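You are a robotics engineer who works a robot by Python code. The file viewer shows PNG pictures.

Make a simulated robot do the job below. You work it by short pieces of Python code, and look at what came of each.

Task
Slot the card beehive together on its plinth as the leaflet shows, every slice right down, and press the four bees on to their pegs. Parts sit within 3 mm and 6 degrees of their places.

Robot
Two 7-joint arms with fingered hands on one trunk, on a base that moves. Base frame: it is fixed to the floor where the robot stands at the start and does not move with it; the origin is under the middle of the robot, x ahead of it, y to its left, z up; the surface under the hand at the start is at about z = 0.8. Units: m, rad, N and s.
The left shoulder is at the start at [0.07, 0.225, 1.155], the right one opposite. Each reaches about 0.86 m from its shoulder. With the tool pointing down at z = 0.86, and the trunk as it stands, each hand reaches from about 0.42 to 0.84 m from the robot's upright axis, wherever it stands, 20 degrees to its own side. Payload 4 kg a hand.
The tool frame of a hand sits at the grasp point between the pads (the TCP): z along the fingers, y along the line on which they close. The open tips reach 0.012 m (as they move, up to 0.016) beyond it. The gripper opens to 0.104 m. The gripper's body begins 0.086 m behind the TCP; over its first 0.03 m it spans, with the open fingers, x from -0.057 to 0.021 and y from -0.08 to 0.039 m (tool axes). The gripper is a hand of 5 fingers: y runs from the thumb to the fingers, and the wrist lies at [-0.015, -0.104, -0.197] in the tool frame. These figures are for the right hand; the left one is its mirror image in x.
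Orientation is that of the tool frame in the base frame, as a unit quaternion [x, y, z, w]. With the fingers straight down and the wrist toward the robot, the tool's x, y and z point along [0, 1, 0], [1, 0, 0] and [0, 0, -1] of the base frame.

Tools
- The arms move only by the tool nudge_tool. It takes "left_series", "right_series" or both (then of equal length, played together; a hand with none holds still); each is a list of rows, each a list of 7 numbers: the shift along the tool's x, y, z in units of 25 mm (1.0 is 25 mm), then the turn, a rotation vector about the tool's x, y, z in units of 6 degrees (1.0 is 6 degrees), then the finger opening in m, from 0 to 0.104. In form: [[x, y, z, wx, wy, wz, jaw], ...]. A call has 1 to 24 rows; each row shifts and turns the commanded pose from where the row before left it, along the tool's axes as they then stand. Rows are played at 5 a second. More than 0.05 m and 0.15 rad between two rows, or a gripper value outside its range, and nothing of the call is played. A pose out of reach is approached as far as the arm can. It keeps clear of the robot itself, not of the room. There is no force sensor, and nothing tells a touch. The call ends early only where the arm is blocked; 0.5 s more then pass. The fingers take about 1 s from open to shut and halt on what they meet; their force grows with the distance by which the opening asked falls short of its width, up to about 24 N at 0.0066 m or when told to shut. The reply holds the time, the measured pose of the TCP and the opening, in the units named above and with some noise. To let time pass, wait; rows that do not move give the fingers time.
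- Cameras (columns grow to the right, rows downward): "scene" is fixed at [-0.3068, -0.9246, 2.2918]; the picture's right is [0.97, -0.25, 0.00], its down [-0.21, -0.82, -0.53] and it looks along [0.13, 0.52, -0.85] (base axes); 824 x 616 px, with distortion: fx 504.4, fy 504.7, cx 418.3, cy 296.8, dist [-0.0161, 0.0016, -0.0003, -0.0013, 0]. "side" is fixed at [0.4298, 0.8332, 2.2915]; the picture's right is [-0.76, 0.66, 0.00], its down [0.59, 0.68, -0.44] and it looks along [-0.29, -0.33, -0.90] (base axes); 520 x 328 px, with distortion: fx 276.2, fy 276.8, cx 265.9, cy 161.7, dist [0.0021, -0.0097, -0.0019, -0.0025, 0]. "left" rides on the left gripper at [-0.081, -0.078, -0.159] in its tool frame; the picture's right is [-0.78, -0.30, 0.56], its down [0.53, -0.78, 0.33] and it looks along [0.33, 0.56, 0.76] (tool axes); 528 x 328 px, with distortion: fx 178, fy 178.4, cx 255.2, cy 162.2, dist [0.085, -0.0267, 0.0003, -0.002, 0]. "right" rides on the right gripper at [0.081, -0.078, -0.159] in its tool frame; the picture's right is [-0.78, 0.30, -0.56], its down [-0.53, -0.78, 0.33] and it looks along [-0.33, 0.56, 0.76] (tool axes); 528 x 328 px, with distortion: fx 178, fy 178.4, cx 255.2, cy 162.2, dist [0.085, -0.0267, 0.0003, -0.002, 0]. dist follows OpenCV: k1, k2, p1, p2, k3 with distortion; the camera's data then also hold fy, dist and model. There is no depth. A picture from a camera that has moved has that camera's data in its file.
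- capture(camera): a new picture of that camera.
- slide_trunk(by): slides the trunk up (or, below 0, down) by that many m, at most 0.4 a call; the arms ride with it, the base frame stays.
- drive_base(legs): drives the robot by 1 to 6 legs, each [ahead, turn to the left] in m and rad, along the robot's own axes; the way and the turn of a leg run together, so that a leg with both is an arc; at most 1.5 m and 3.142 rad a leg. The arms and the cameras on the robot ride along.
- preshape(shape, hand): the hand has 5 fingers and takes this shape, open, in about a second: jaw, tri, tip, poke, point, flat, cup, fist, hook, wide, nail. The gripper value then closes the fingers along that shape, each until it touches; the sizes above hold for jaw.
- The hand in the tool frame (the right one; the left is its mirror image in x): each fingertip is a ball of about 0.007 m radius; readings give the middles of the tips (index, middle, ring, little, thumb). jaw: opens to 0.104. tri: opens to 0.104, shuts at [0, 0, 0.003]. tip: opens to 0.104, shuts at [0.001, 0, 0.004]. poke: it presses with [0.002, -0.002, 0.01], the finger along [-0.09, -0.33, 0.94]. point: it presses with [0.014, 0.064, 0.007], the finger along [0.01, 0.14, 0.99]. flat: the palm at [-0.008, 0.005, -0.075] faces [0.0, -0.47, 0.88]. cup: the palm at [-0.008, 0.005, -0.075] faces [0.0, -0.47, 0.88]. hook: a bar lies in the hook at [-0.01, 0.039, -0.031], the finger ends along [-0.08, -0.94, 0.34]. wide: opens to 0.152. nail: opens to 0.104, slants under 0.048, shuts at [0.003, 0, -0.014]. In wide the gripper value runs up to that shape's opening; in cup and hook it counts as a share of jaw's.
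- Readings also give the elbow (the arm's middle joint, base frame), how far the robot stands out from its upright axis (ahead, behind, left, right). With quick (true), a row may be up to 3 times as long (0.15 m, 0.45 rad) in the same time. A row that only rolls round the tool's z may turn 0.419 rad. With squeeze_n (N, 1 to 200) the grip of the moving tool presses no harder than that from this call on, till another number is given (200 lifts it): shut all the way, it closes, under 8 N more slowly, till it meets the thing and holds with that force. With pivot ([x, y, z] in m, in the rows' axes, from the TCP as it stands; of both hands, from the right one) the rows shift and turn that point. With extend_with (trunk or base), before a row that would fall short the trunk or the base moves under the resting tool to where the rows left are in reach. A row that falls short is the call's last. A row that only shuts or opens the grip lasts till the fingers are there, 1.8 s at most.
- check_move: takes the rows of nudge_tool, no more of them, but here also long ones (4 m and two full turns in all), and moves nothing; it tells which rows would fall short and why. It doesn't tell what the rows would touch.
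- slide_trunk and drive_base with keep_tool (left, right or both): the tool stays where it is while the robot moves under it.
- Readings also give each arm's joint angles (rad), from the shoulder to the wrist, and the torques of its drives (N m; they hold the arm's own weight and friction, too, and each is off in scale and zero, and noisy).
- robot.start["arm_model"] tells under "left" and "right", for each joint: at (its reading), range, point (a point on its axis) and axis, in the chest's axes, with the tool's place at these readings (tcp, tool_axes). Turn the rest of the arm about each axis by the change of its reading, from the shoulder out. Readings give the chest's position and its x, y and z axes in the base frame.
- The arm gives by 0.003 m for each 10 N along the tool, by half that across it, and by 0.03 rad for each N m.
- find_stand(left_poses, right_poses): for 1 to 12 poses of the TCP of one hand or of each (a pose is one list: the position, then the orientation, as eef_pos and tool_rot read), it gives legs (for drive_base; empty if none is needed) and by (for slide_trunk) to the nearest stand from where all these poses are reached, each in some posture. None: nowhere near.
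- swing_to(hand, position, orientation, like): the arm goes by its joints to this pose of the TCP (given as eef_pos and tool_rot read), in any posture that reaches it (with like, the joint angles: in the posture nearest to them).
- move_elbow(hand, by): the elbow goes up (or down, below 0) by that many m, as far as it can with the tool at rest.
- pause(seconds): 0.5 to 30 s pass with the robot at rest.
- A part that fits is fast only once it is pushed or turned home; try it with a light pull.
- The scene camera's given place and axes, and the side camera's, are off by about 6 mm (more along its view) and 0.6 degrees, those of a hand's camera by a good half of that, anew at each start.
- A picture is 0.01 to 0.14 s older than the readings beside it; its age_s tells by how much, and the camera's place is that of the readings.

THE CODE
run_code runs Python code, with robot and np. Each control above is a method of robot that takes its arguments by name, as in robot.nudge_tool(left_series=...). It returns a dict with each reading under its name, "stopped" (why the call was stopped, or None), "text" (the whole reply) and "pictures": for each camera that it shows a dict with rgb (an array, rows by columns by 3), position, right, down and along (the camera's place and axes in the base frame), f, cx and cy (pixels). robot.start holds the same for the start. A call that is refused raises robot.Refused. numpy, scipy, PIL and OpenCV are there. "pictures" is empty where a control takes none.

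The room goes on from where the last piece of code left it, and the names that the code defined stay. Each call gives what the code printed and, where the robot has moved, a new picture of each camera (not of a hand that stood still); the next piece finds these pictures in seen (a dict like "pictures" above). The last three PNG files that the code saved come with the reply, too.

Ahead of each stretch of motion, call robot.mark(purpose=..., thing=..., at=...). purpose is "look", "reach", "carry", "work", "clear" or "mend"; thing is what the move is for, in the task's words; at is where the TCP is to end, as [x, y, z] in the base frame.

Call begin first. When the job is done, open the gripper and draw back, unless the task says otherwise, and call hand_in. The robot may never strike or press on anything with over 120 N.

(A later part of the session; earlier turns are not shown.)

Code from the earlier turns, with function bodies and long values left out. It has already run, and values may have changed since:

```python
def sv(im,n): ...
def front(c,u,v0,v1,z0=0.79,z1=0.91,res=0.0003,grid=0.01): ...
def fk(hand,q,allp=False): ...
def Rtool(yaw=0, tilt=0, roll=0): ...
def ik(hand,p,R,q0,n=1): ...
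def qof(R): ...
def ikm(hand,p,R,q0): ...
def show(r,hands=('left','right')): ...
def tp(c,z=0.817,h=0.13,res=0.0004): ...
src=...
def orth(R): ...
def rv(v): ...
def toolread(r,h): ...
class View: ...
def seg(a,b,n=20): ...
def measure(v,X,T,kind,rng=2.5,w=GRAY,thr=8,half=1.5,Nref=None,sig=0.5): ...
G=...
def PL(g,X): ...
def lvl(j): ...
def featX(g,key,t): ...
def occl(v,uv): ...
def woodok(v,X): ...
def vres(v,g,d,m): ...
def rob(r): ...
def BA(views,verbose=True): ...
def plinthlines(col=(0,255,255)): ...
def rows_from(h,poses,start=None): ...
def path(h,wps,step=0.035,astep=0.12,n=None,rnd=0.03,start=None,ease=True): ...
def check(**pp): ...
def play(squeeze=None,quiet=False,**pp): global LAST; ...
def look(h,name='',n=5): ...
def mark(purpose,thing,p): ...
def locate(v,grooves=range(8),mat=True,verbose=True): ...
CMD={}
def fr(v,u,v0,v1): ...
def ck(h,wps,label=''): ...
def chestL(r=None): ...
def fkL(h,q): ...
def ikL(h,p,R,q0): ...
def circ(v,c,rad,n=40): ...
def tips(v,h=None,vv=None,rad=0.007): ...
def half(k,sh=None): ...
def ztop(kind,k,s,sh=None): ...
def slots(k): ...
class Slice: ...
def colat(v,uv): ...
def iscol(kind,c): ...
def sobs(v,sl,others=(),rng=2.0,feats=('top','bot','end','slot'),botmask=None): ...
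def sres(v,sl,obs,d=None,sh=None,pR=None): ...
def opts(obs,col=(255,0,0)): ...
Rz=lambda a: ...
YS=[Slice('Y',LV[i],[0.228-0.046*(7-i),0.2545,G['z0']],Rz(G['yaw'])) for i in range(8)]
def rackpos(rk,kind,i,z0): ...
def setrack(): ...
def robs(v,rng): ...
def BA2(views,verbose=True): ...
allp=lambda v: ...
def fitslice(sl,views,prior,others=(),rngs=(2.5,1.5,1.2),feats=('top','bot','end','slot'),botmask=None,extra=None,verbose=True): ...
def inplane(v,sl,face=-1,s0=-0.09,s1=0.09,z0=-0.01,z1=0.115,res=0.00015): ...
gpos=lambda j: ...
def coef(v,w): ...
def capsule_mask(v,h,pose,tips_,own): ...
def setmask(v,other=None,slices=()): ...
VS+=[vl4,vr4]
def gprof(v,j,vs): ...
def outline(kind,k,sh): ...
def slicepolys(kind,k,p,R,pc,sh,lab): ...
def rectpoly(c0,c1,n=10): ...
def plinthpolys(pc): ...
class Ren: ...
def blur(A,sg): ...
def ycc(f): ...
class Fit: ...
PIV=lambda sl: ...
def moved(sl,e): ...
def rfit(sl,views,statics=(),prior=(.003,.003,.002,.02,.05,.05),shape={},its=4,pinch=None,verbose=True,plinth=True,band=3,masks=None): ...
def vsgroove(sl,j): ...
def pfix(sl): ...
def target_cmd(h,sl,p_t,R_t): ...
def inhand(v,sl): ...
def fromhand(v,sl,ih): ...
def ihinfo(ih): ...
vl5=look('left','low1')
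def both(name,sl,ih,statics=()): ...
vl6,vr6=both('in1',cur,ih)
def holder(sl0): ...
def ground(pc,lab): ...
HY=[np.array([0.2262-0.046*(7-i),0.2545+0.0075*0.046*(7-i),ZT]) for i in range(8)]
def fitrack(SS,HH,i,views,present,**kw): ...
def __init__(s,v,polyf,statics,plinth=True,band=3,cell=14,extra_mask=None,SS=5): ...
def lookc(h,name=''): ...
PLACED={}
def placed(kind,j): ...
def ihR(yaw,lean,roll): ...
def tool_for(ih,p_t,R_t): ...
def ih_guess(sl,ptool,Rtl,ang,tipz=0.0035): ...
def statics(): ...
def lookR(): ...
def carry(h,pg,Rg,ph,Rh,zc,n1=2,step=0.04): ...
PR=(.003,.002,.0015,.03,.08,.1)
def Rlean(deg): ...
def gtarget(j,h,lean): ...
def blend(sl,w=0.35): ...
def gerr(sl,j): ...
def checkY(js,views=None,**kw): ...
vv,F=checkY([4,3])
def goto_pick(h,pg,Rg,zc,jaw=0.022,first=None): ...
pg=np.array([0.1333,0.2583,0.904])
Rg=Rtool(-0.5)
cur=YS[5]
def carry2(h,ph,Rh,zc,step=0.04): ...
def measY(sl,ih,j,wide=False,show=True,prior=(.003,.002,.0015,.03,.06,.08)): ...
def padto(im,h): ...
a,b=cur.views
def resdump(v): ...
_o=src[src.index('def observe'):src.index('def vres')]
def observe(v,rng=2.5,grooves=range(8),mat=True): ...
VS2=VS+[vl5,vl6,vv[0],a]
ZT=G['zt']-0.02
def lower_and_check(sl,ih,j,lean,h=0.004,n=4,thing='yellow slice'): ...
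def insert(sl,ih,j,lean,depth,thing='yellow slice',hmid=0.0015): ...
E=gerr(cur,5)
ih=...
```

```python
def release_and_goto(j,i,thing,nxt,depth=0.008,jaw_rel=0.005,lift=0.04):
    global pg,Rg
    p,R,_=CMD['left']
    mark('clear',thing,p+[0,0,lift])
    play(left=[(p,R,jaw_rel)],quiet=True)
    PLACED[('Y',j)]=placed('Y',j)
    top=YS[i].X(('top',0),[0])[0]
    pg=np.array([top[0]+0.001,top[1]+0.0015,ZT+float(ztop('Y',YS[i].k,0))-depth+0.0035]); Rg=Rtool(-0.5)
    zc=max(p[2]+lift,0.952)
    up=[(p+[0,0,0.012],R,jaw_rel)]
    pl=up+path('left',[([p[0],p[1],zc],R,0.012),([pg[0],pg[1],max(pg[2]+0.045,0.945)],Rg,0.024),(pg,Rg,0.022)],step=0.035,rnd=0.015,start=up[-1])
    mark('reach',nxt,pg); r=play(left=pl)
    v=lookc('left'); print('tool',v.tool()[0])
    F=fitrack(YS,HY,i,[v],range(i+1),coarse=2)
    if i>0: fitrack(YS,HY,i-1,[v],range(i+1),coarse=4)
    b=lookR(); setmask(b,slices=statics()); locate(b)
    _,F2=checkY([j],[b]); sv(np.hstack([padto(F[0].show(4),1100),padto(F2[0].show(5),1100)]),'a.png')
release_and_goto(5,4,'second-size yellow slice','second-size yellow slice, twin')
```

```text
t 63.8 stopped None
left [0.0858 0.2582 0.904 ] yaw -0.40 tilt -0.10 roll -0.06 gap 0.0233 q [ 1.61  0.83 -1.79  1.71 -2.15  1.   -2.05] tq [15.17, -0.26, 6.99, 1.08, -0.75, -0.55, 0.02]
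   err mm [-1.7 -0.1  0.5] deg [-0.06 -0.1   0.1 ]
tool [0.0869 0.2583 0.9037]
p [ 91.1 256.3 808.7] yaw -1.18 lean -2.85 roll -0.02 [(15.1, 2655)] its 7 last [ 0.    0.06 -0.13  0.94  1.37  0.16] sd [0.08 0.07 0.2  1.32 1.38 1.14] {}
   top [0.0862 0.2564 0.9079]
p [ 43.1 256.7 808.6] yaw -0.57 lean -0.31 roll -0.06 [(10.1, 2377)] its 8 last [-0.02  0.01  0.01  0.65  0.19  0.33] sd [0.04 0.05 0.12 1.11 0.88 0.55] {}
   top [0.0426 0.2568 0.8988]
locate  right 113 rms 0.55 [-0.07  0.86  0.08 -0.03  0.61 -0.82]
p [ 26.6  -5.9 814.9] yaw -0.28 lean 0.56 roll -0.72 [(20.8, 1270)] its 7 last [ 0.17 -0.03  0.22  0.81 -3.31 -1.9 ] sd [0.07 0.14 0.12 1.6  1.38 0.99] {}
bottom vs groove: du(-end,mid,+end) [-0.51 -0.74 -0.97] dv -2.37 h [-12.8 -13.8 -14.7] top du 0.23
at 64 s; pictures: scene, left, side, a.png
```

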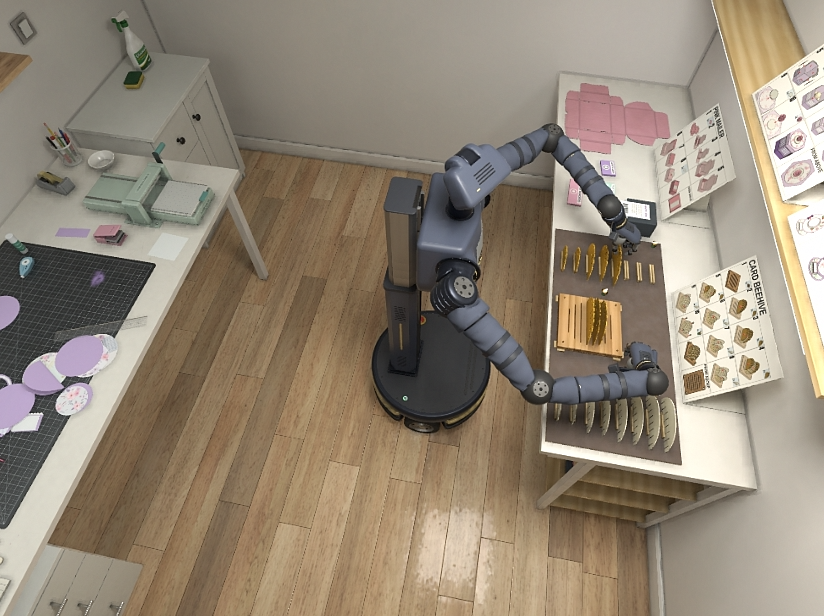

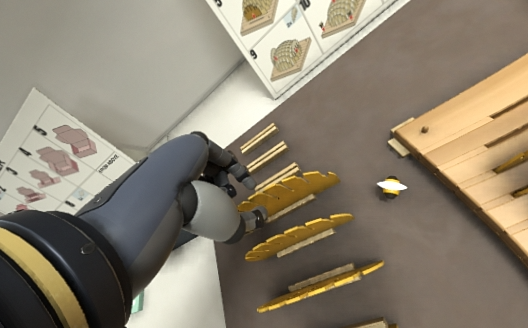

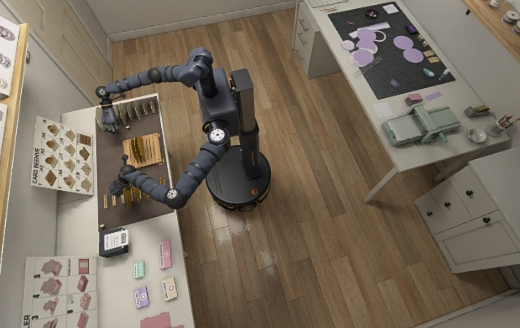

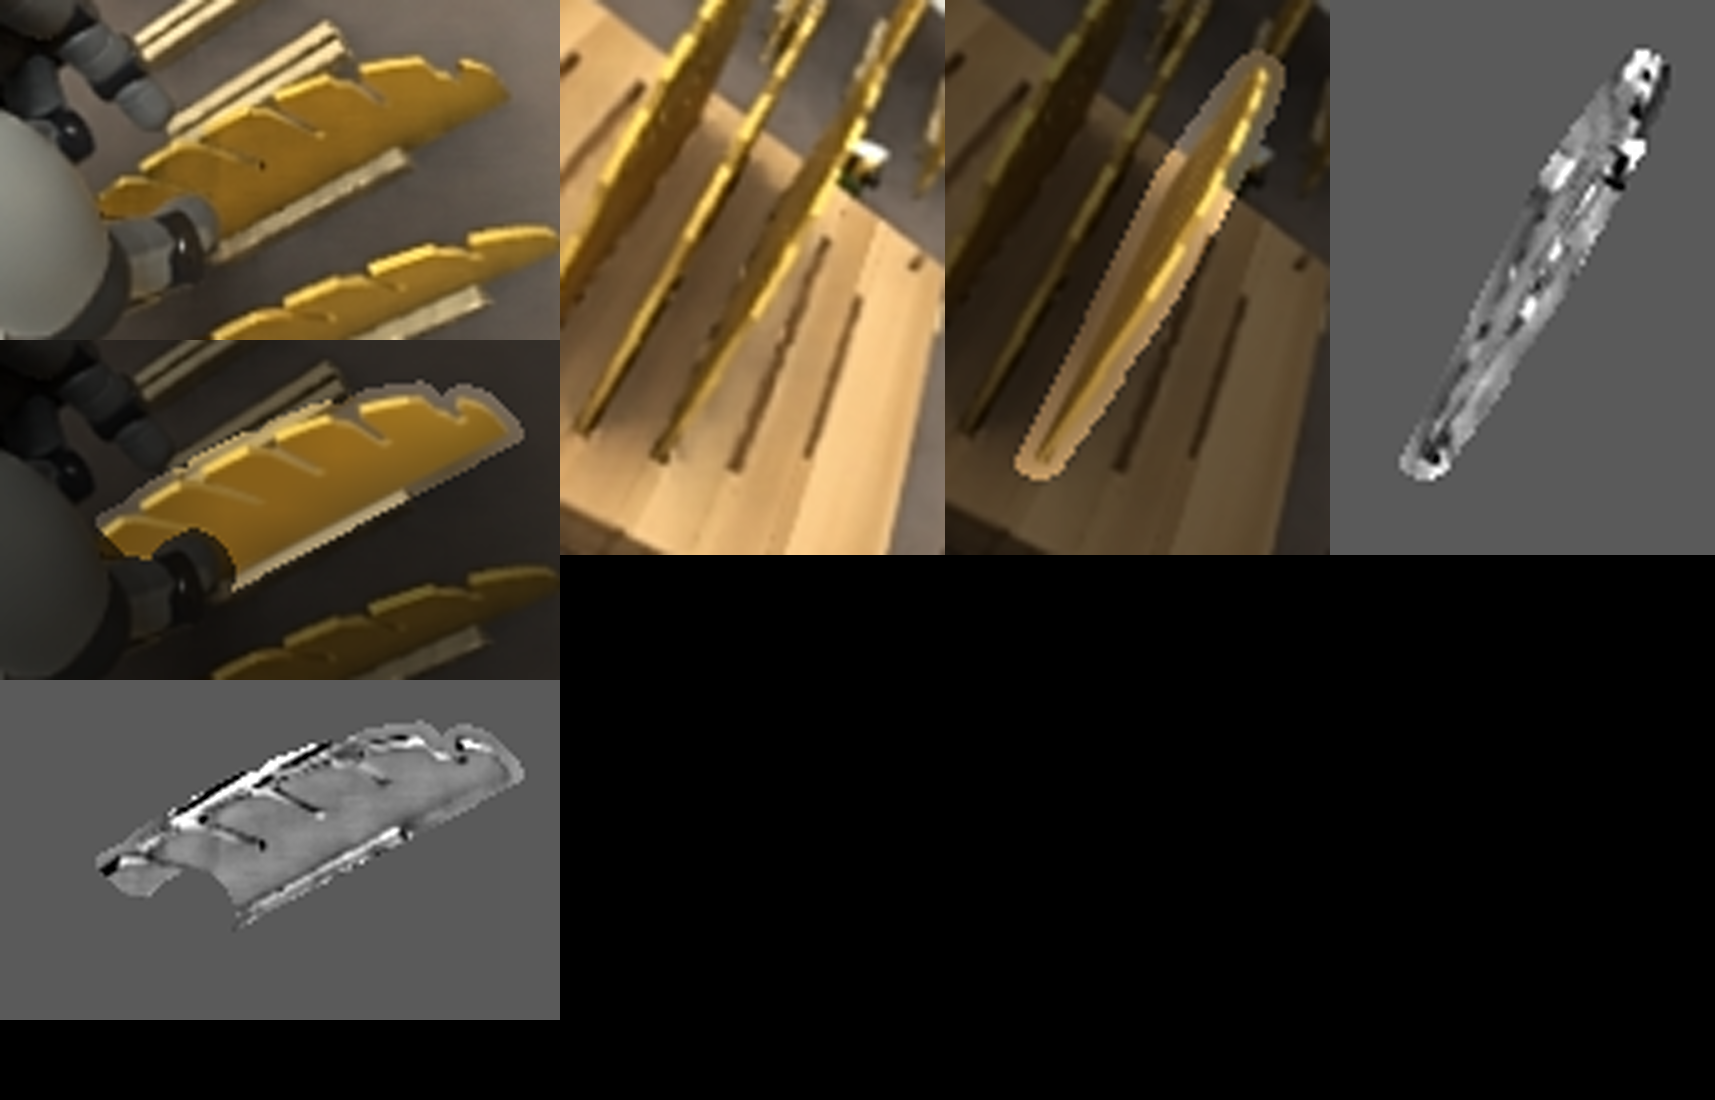

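```python
def pick_and_carry(i,j,thing,hh=0.030,lean=0.0,ang=(-6,6.2,0)):
    global cur
    r=play(left=[(pg,Rg,0.0)],quiet=True); tp_=np.array(r['left_fingertips']); print(tp_[[0,4]])
    assert tp_[0,1]-tp_[4,1]>0.009
    cur=YS[i]; ih=ih_guess(cur,pg,Rg,ang)
    mark('carry',thing,tool_for(ih,gpos(j)+[0,0,hh],Rlean(lean))[0])
    r=play(left=path('left',[(pg+[0,0,0.03],Rg,0)],n=3,ease=False),quiet=True); print(np.array(r['left_fingertips'])[[0,4]])
    v=lookc('left'); fromhand(v,cur,ih); ref=(cur.p.copy(),cur.R.copy())
    st=[ground]+[holder(HY[k]) for k in range(max(0,i-1),min(8,i+3))]+([YS[i-1]] if i>0 else [])
    for xbs in((3,2.2),(1.6,1.0)): rfit(cur,[v],st,prior=PR,its=0,coarse=4,xbs=xbs,ref=ref,plinth=False,verbose=False)
    F=rfit(cur,[v],st,prior=(.003,.002,.0005,.03,.08,.1),its=6,ref=ref,plinth=False); ih=inhand(v,cur); print(ihinfo(ih)); sv(F[0].show(4),'b.png')
    assert F[0].system(pfix(cur),[.0005]*3+[.01]*3)[2]<20
    ph,Rh=tool_for(ih,gpos(j)+[0,0,hh],Rlean(lean))
    zc=pg[2]+(0.122 if j>=4 or i>=4 else 0.105)
    pl=carry2('left',ph,Rh,zc)
    r=play(left=pl); print(np.array(r['left_fingertips'])[[0,4]])
    return measY(cur,ih,j,wide=True)
ih=pick_and_carry(4,2,'second-size yellow slice, twin')
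```

```text
[[-0.0018  0.0047  0.0042]
 [ 0.0007 -0.0101  0.0039]]
[[-0.004   0.0024  0.0041]
 [-0.0002 -0.0084  0.0018]]
p [ 74.4 260.5 838.5] yaw -13.39 lean 7.57 roll 0.77 [(12.8, 2949)] its 6 last [-0.01  0.01 -0.04  0.09  0.06  0.66] sd [0.1  0.07 0.2  1.33 1.18 1.34] {}
inhand p [  2.3 -13.1  94.9] yaw -12.92 lean 7.56 roll 0.81
t 70.0 stopped None
left [-0.0323 -0.002   0.9553] yaw 12.77 tilt -7.03 roll -2.65 gap 0.0 q [ 1.75  0.15 -1.79  1.9  -2.18  1.61 -1.12] tq [14.96, 0.59, 5.53, 0.37, -1.01, 0.12, -0.09]
   err mm [-0.3 -1.   0.9] deg [-0.19  0.12  0.07]
[[-0.0022  0.0028  0.0041]
 [-0.0002 -0.0084  0.0018]]
locate  left 94 rms 0.34 [-0.41 -0.31  0.1  -0.25  0.87 -0.11]
locate  right 90 rms 0.58 [ 0.13  0.62 -0.13 -0.1   0.27 -0.53]
pred bottom vs groove: du(-end,mid,+end) [-0.95 -0.94 -0.93] dv -1.74 h [30.5 30.3 30.2] top du -0.62
p [-33.3  -5.7 859.6] yaw 2.29 lean -0.21 roll -0.26 [(8.8, 3067), (11.7, 2141)] its 5 last [ 0.01  0.04  0.04  0.25 -0.03 -0.57] sd [0.04 0.04 0.06 1.1  0.54 0.66] {}
bottom vs groove: du(-end,mid,+end) [ 3.09 -0.63 -4.34] dv -2.66 h [31.3 31.  30.6] top du -1.02
inhand p [  1.3 -12.9  94.3] yaw -10.17 lean 7.11 roll 1.03
at 70 s; pictures: scene, left, side, b.png, a.png
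```

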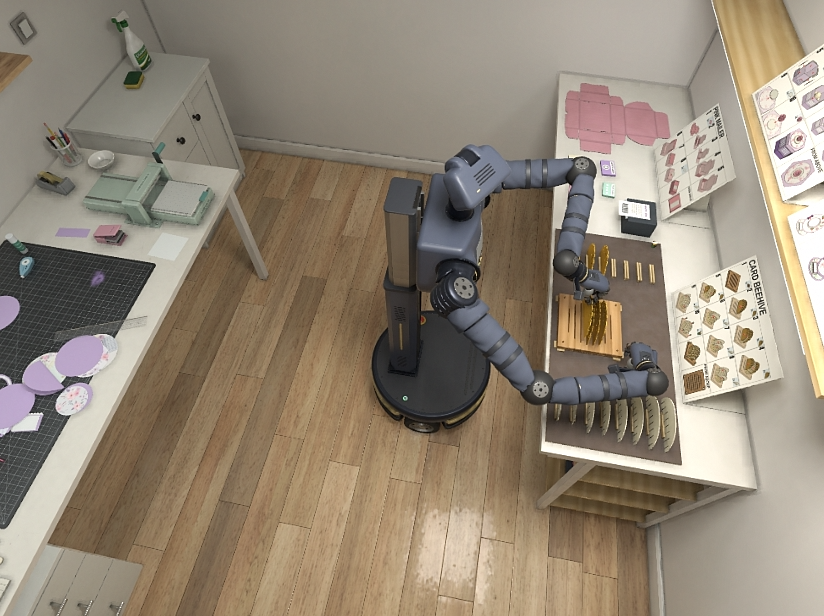

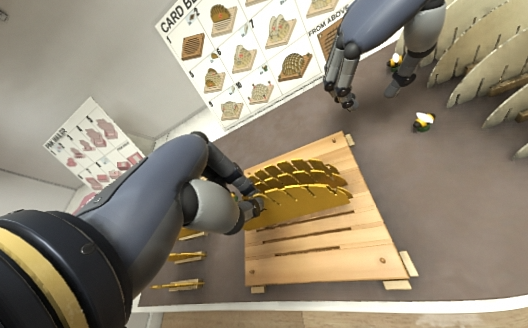

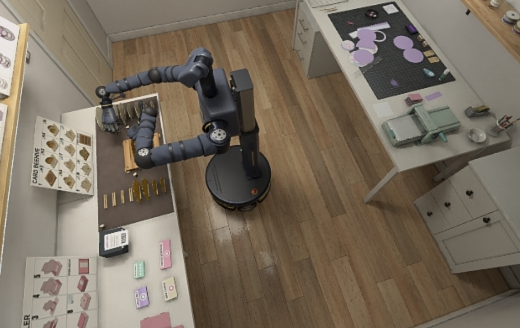

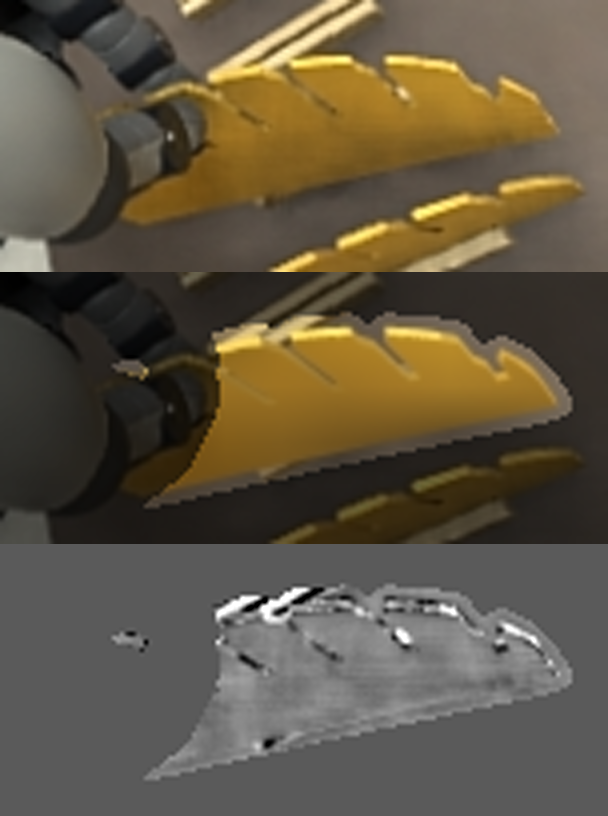

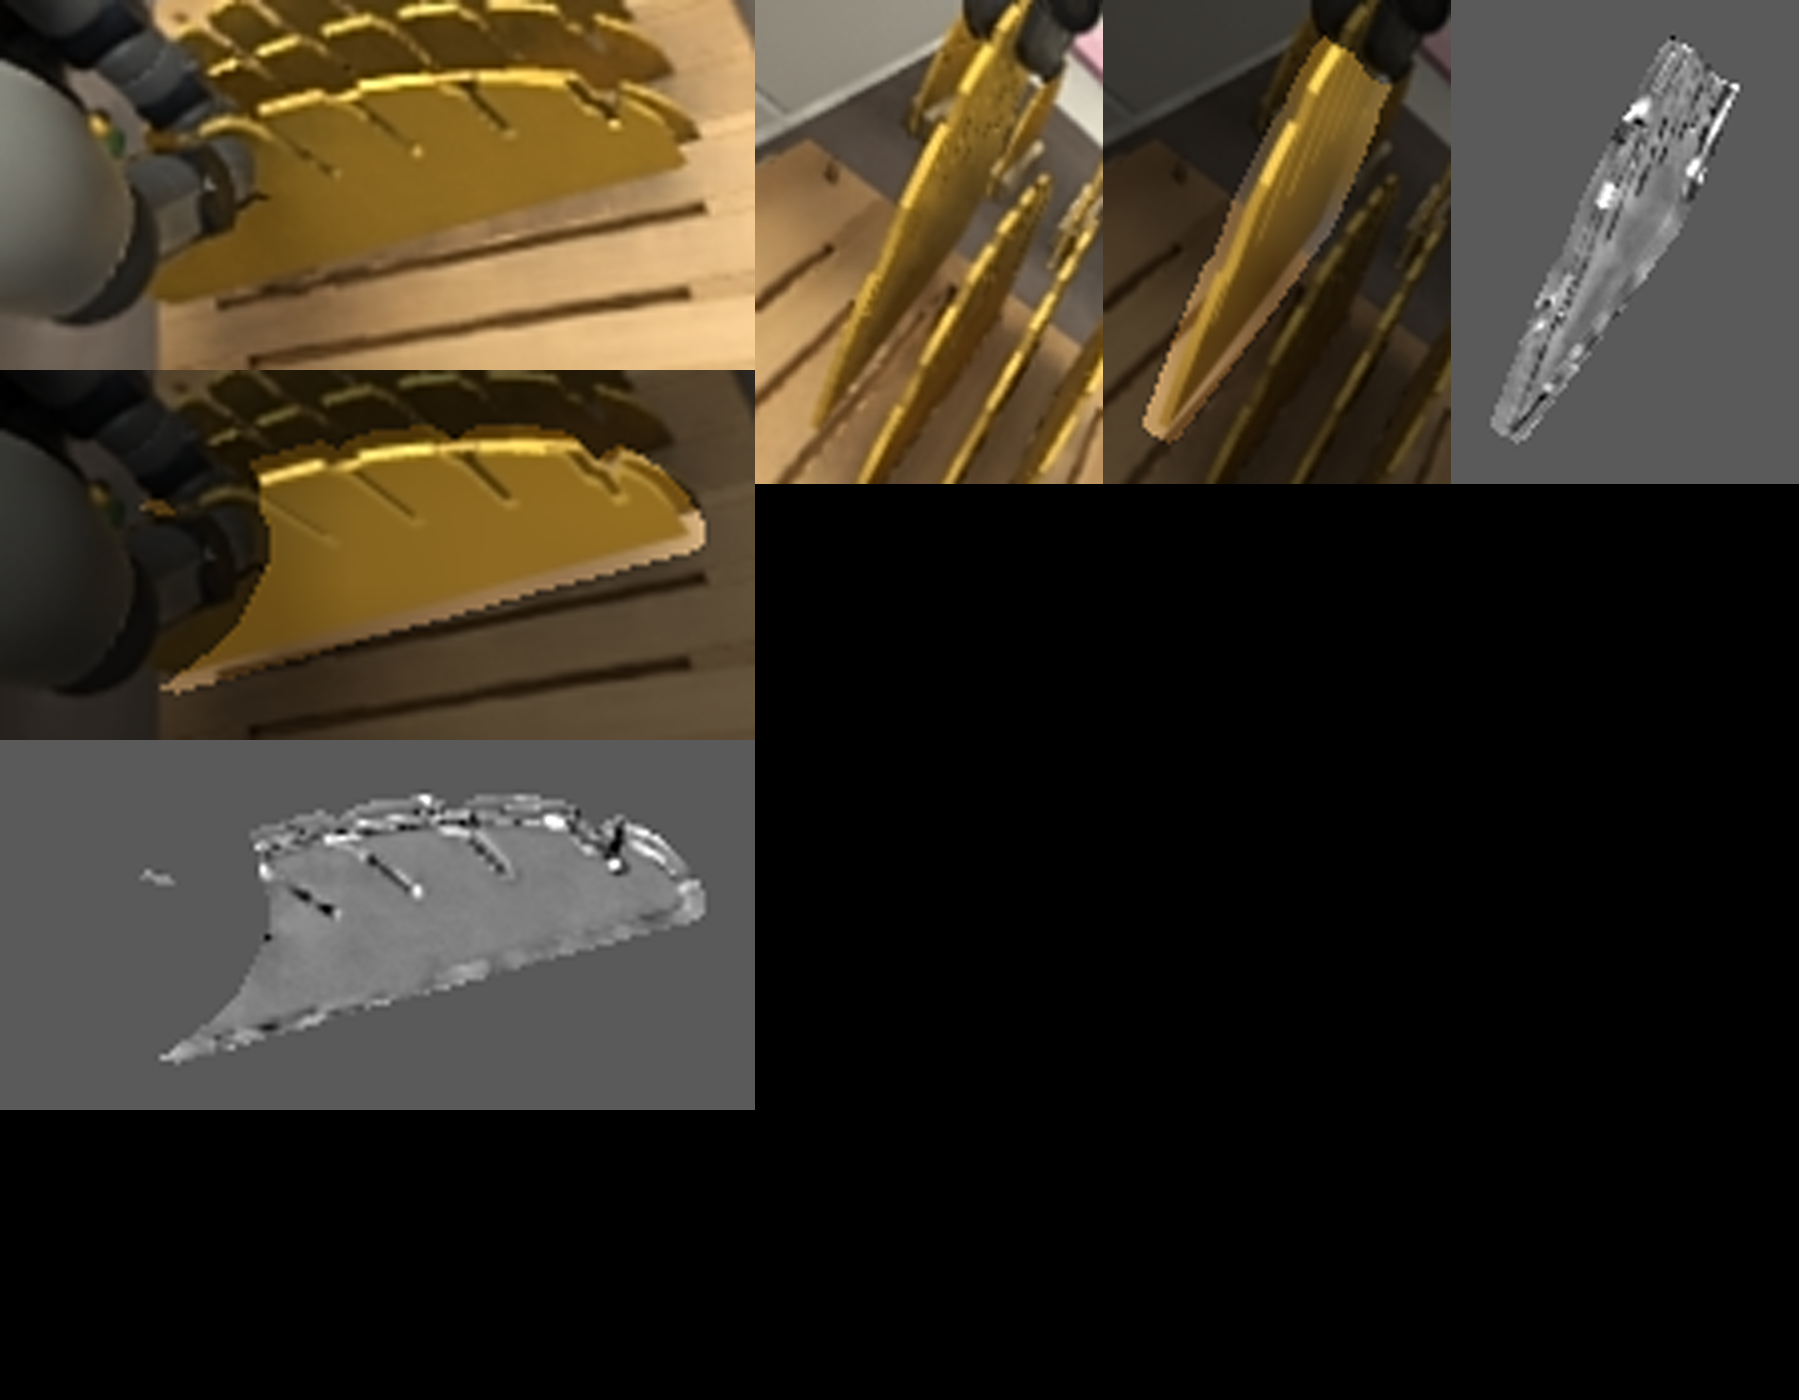

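```python
ih=lower_and_check(cur,ih,2,-0.5,thing='second-size yellow slice, twin'); E=gerr(cur,2)
if np.abs(E[:,0]).max()<0.0012 and abs(E[1,1])<0.0012 and E[:,2].min()>0.002: ih=insert(cur,ih,2,-0.5,0.007,thing='second-size yellow slice, twin')
```

```text
t 71.1 stopped None
left [-0.0308  0.0014  0.9286] yaw 9.99 tilt -7.41 roll -2.44 gap 0.0 q [ 1.71  0.16 -1.85  1.91 -2.26  1.56 -1.12] tq [15.28, 0.37, 6.12, -0.15, -1.03, -0.03, -0.1]
   err mm [0.8 0.2 1.2] deg [-0.17  0.07  0.04]
locate  left 71 rms 0.36 [-0.03 -0.72  0.07 -0.39  0.41  0.53]
locate  right 83 rms 0.55 [ 0.13  0.73 -0.1   0.14  0.46 -0.31]
pred bottom vs groove: du(-end,mid,+end) [1.22 1.11 1.  ] dv 0.19 h [4.4 4.4 4.4] top du 0.05
p [-31.5  -2.7 833.1] yaw -0.29 lean -0.65 roll 0.13 [(8.2, 3070), (12.0, 2103)] its 8 last [-0.03  0.05  0.    0.46 -0.05  0.67] sd [0.04 0.03 0.05 0.95 0.73 0.66] {}
bottom vs groove: du(-end,mid,+end) [1.44 1.23 1.02] dv 0.38 h [4.3 4.5 4.7] top du 0.11
inhand p [  1.5 -12.7  94.2] yaw -10.09 lean 7.07 roll 1.17
bottom vs groove: du(-end,mid,+end) [1.35 1.18 1.01] dv 0.30 h [4.3 4.4 4.5] top du 0.09
at 71 s; pictures: scene, left, side, a.png
```

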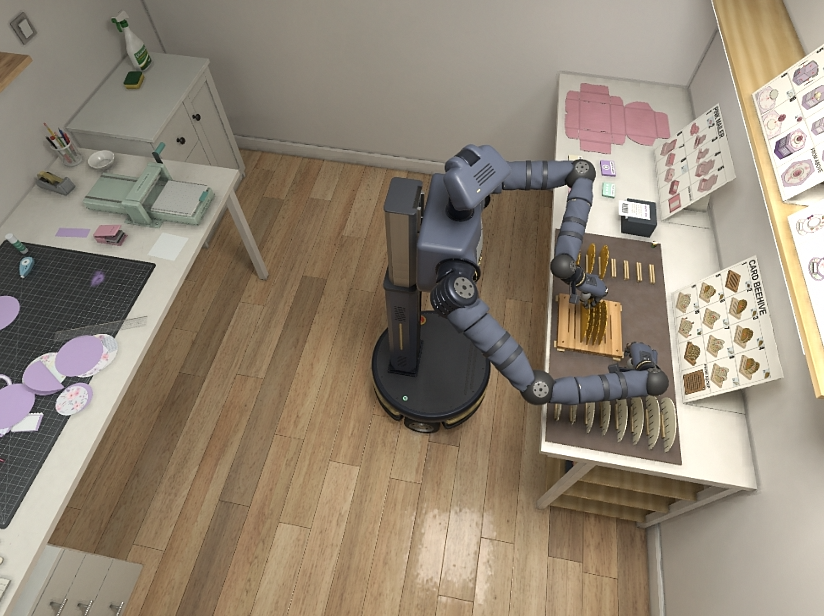

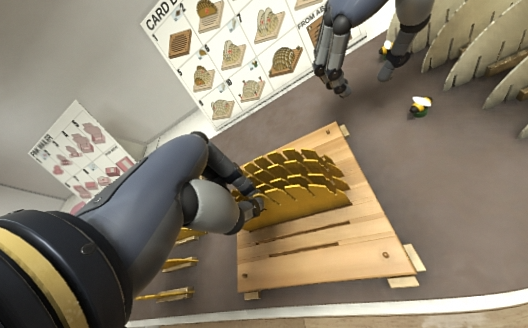

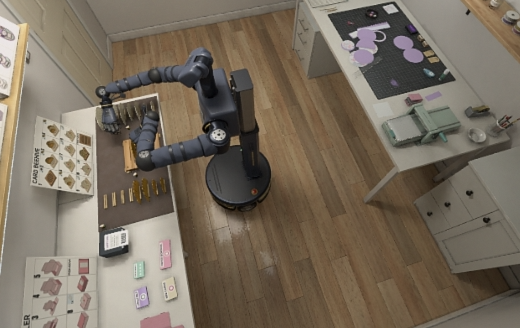

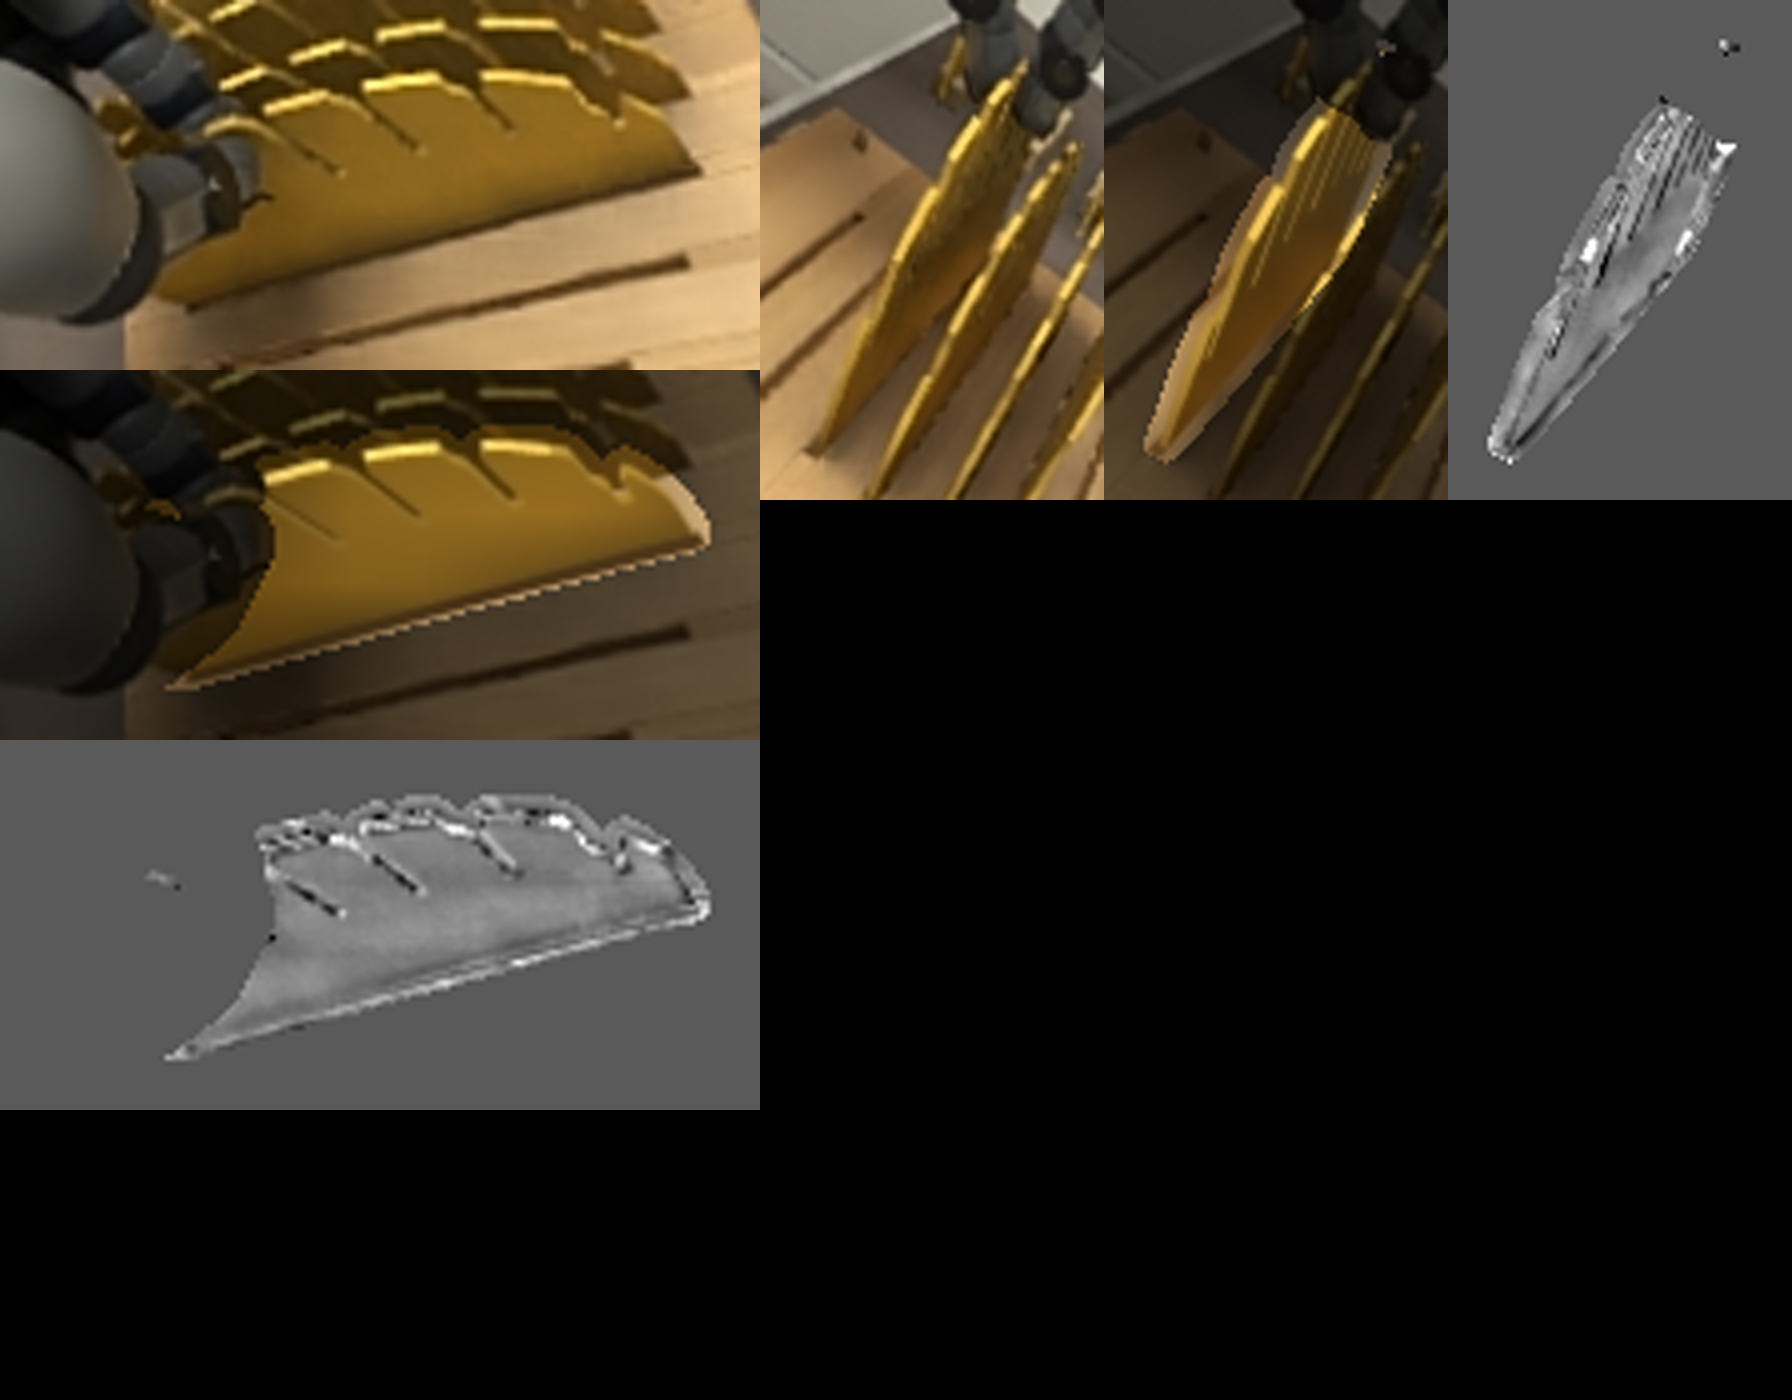

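```python
def align_insert(sl,ih,j,lean,depth,thing,h0=0.005,tol=0.00075,first=True):
    hs=[h0,0.003,0.0025,0.0025] if first else [0.0025,0.0025,0.0025]
    for k,h in enumerate(hs):
        ih=lower_and_check(sl,ih,j,lean,h=h,n=4 if (k==0 and first) else 1,thing=thing); E=gerr(sl,j)
        if np.abs(E[:,0]).max()<tol and abs(E[1,1])<0.0008:
            return insert(sl,ih,j,lean,depth,thing,hmid=min(0.0015,E[1,2])),True
    return ih,False
ih,ok=align_insert(cur,ih,2,-0.5,0.007,'second-size yellow slice, twin',first=False); print(ok)
```

```text
t 71.7 stopped None
left [-0.0337  0.0009  0.9267] yaw 9.99 tilt -7.57 roll -2.42 gap 0.0 q [ 1.71  0.16 -1.85  1.92 -2.26  1.56 -1.11] tq [14.42, 1.77, 6.13, 1.01, -0.97, 0.09, -0.02]
   err mm [-1.1 -0.1  1.2] deg [-0.05 -0.21  0.17]
locate  left 69 rms 0.40 [ 0.47 -0.38  0.38 -0.08  0.49 -0.78]
locate  right 82 rms 0.56 [-0.02  0.65 -0.04  0.09  0.34 -0.5 ]
pred bottom vs groove: du(-end,mid,+end) [-0.06 -0.21 -0.36] dv 0.40 h [2.6 2.7 2.8] top du -1.47
p [-33.1  -2.6 831.3] yaw -0.21 lean -0.56 roll 0.06 [(7.7, 3085), (10.9, 2113)] its 4 last [-0.01  0.01  0.02 -0.15 -0.35  0.27] sd [0.05 0.03 0.06 1.   0.76 0.72] {}
bottom vs groove: du(-end,mid,+end) [-0.14 -0.46 -0.77] dv 0.44 h [2.6 2.6 2.7] top du -1.42
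inhand p [  1.5 -13.   94.2] yaw -9.99 lean 7.25 roll 1.11
bottom vs groove: du(-end,mid,+end) [-0.11 -0.36 -0.61] dv 0.42 h [2.6 2.7 2.8] top du -1.44
t 73.0 stopped None
left [-0.0311  0.0014  0.919 ] yaw 9.82 tilt -7.32 roll -2.36 gap 0.0 q [ 1.7   0.16 -1.86  1.91 -2.28  1.54 -1.12] tq [12.45, -1.23, 5.36, 1.87, -0.58, -1.41, 0.08]
   err mm [1.  0.8 3.2] deg [ 0.03 -0.08  0.19]
[[-0.0022  0.0028  0.0041]
 [ 0.0013 -0.0081  0.001 ]]
locate  left 70 rms 0.42 [0.34 0.28 1.14 0.12 0.21 0.91]
locate  right 84 rms 0.60 [-0.25  1.35  0.24  0.28  0.37 -0.19]
pred bottom vs groove: du(-end,mid,+end) [1.08 1.06 1.04] dv 2.38 h [-4.5 -4.5 -4.4] top du 0.34
p [-31.7  -3.9 825.3] yaw -0.69 lean -0.04 roll -2.74 [(8.6, 3159), (12.3, 1931)] its 8 last [-0.1  -0.05 -0.02 -2.11  1.49  1.26] sd [0.04 0.03 0.05 0.95 0.7  0.69] {}
bottom vs groove: du(-end,mid,+end) [0.6  0.94 1.29] dv -0.82 h [ 0.4 -3.3 -7. ] top du 0.90
inhand p [ -1.7 -13.5  93.1] yaw -10.30 lean 7.56 roll -1.72
True
at 73 s; pictures: scene, left, side, a.png
```

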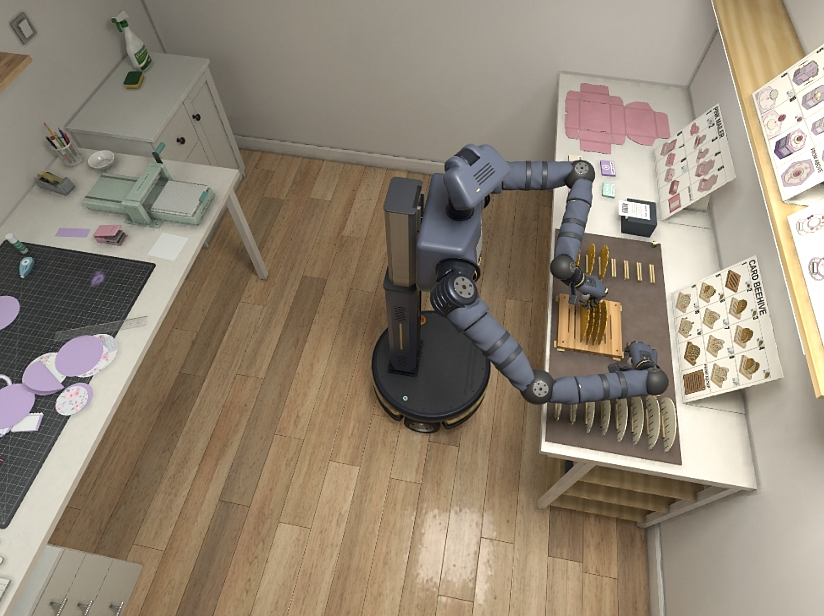

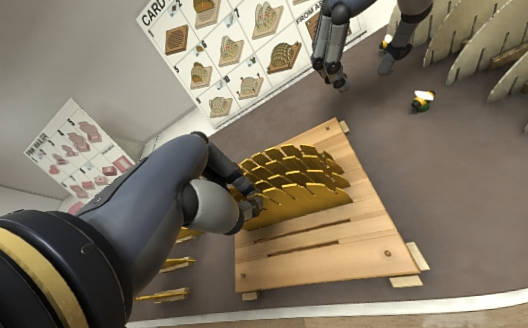

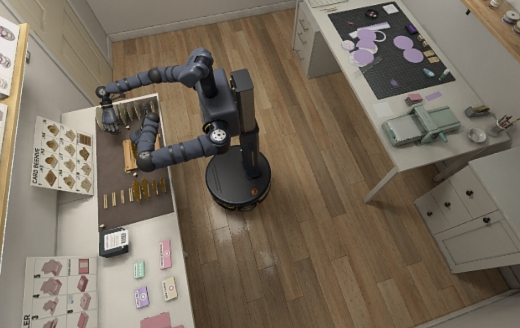

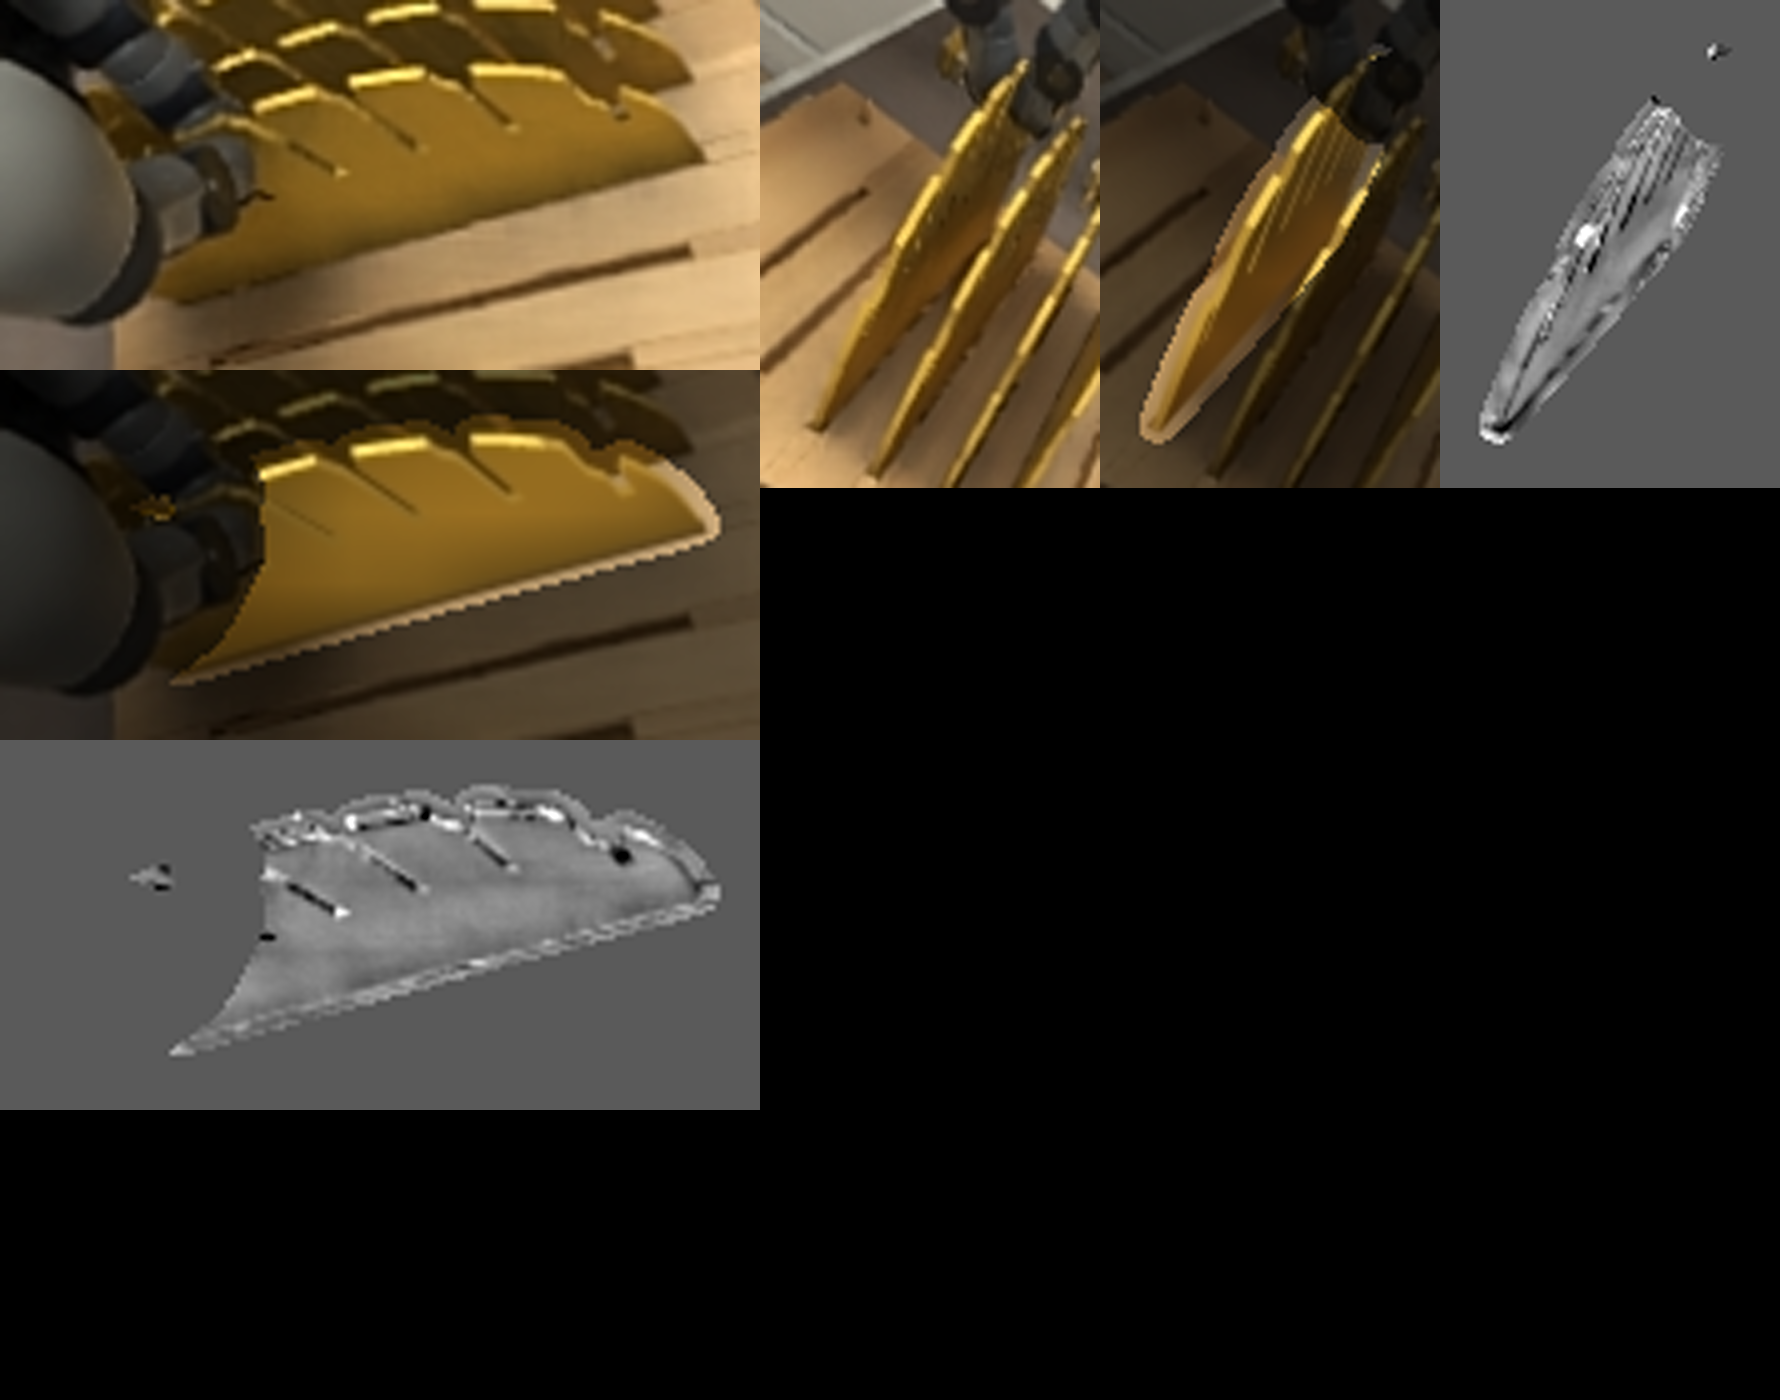

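```python
p,R,_=CMD['left']; T=(p+[0,0.001,0.0045],R,0.0)
mark('mend','second-size yellow slice, twin',T[0])
r=play(left=[T]); print(np.array(r['left_fingertips'])[[0,4]])
ih=measY(cur,ih,2,wide=True)
a,b=cur.views; sv(a.top(G['zt'],-0.06,0.0,-0.11,0.11,0.00016,0.01),'b.png')
```

```text
t 73.6 stopped None
left [-0.0321  0.0005  0.9223] yaw 9.66 tilt -7.16 roll -2.37 gap 0.0 q [ 1.7   0.17 -1.86  1.91 -2.27  1.54 -1.12] tq [13.94, -0.23, 6.1, 1.1, -0.74, -0.64, -0.1]
   err mm [-0.1 -1.1  2. ] deg [-0.    0.07  0.03]
[[-0.0022  0.0028  0.0041]
 [-0.0006 -0.0078  0.002 ]]
locate  left 69 rms 0.39 [-0.    0.45 -0.23  0.23  0.66  0.54]
locate  right 81 rms 0.54 [-0.2   0.3   0.05  0.13  0.6  -0.1 ]
pred bottom vs groove: du(-end,mid,+end) [-0.37  0.19  0.75] dv -1.93 h [ 3.1 -0.7 -4.4] top du 0.44
p [-31.4  -4.2 827.1] yaw -0.87 lean -0.54 roll -1.90 [(8.1, 3046), (12.1, 2036)] its 9 last [-0.1   0.05  0.05  1.8   1.43  1.25] sd [0.04 0.04 0.05 0.9  0.79 0.67] {}
bottom vs groove: du(-end,mid,+end) [0.71 1.31 1.91] dv -1.15 h [ 1.1 -1.5 -4.1] top du 0.39
inhand p [ -1.1 -12.3  94.1] yaw -10.32 lean 6.90 roll -0.89
at 74 s; pictures: scene, side, a.png, b.png
```

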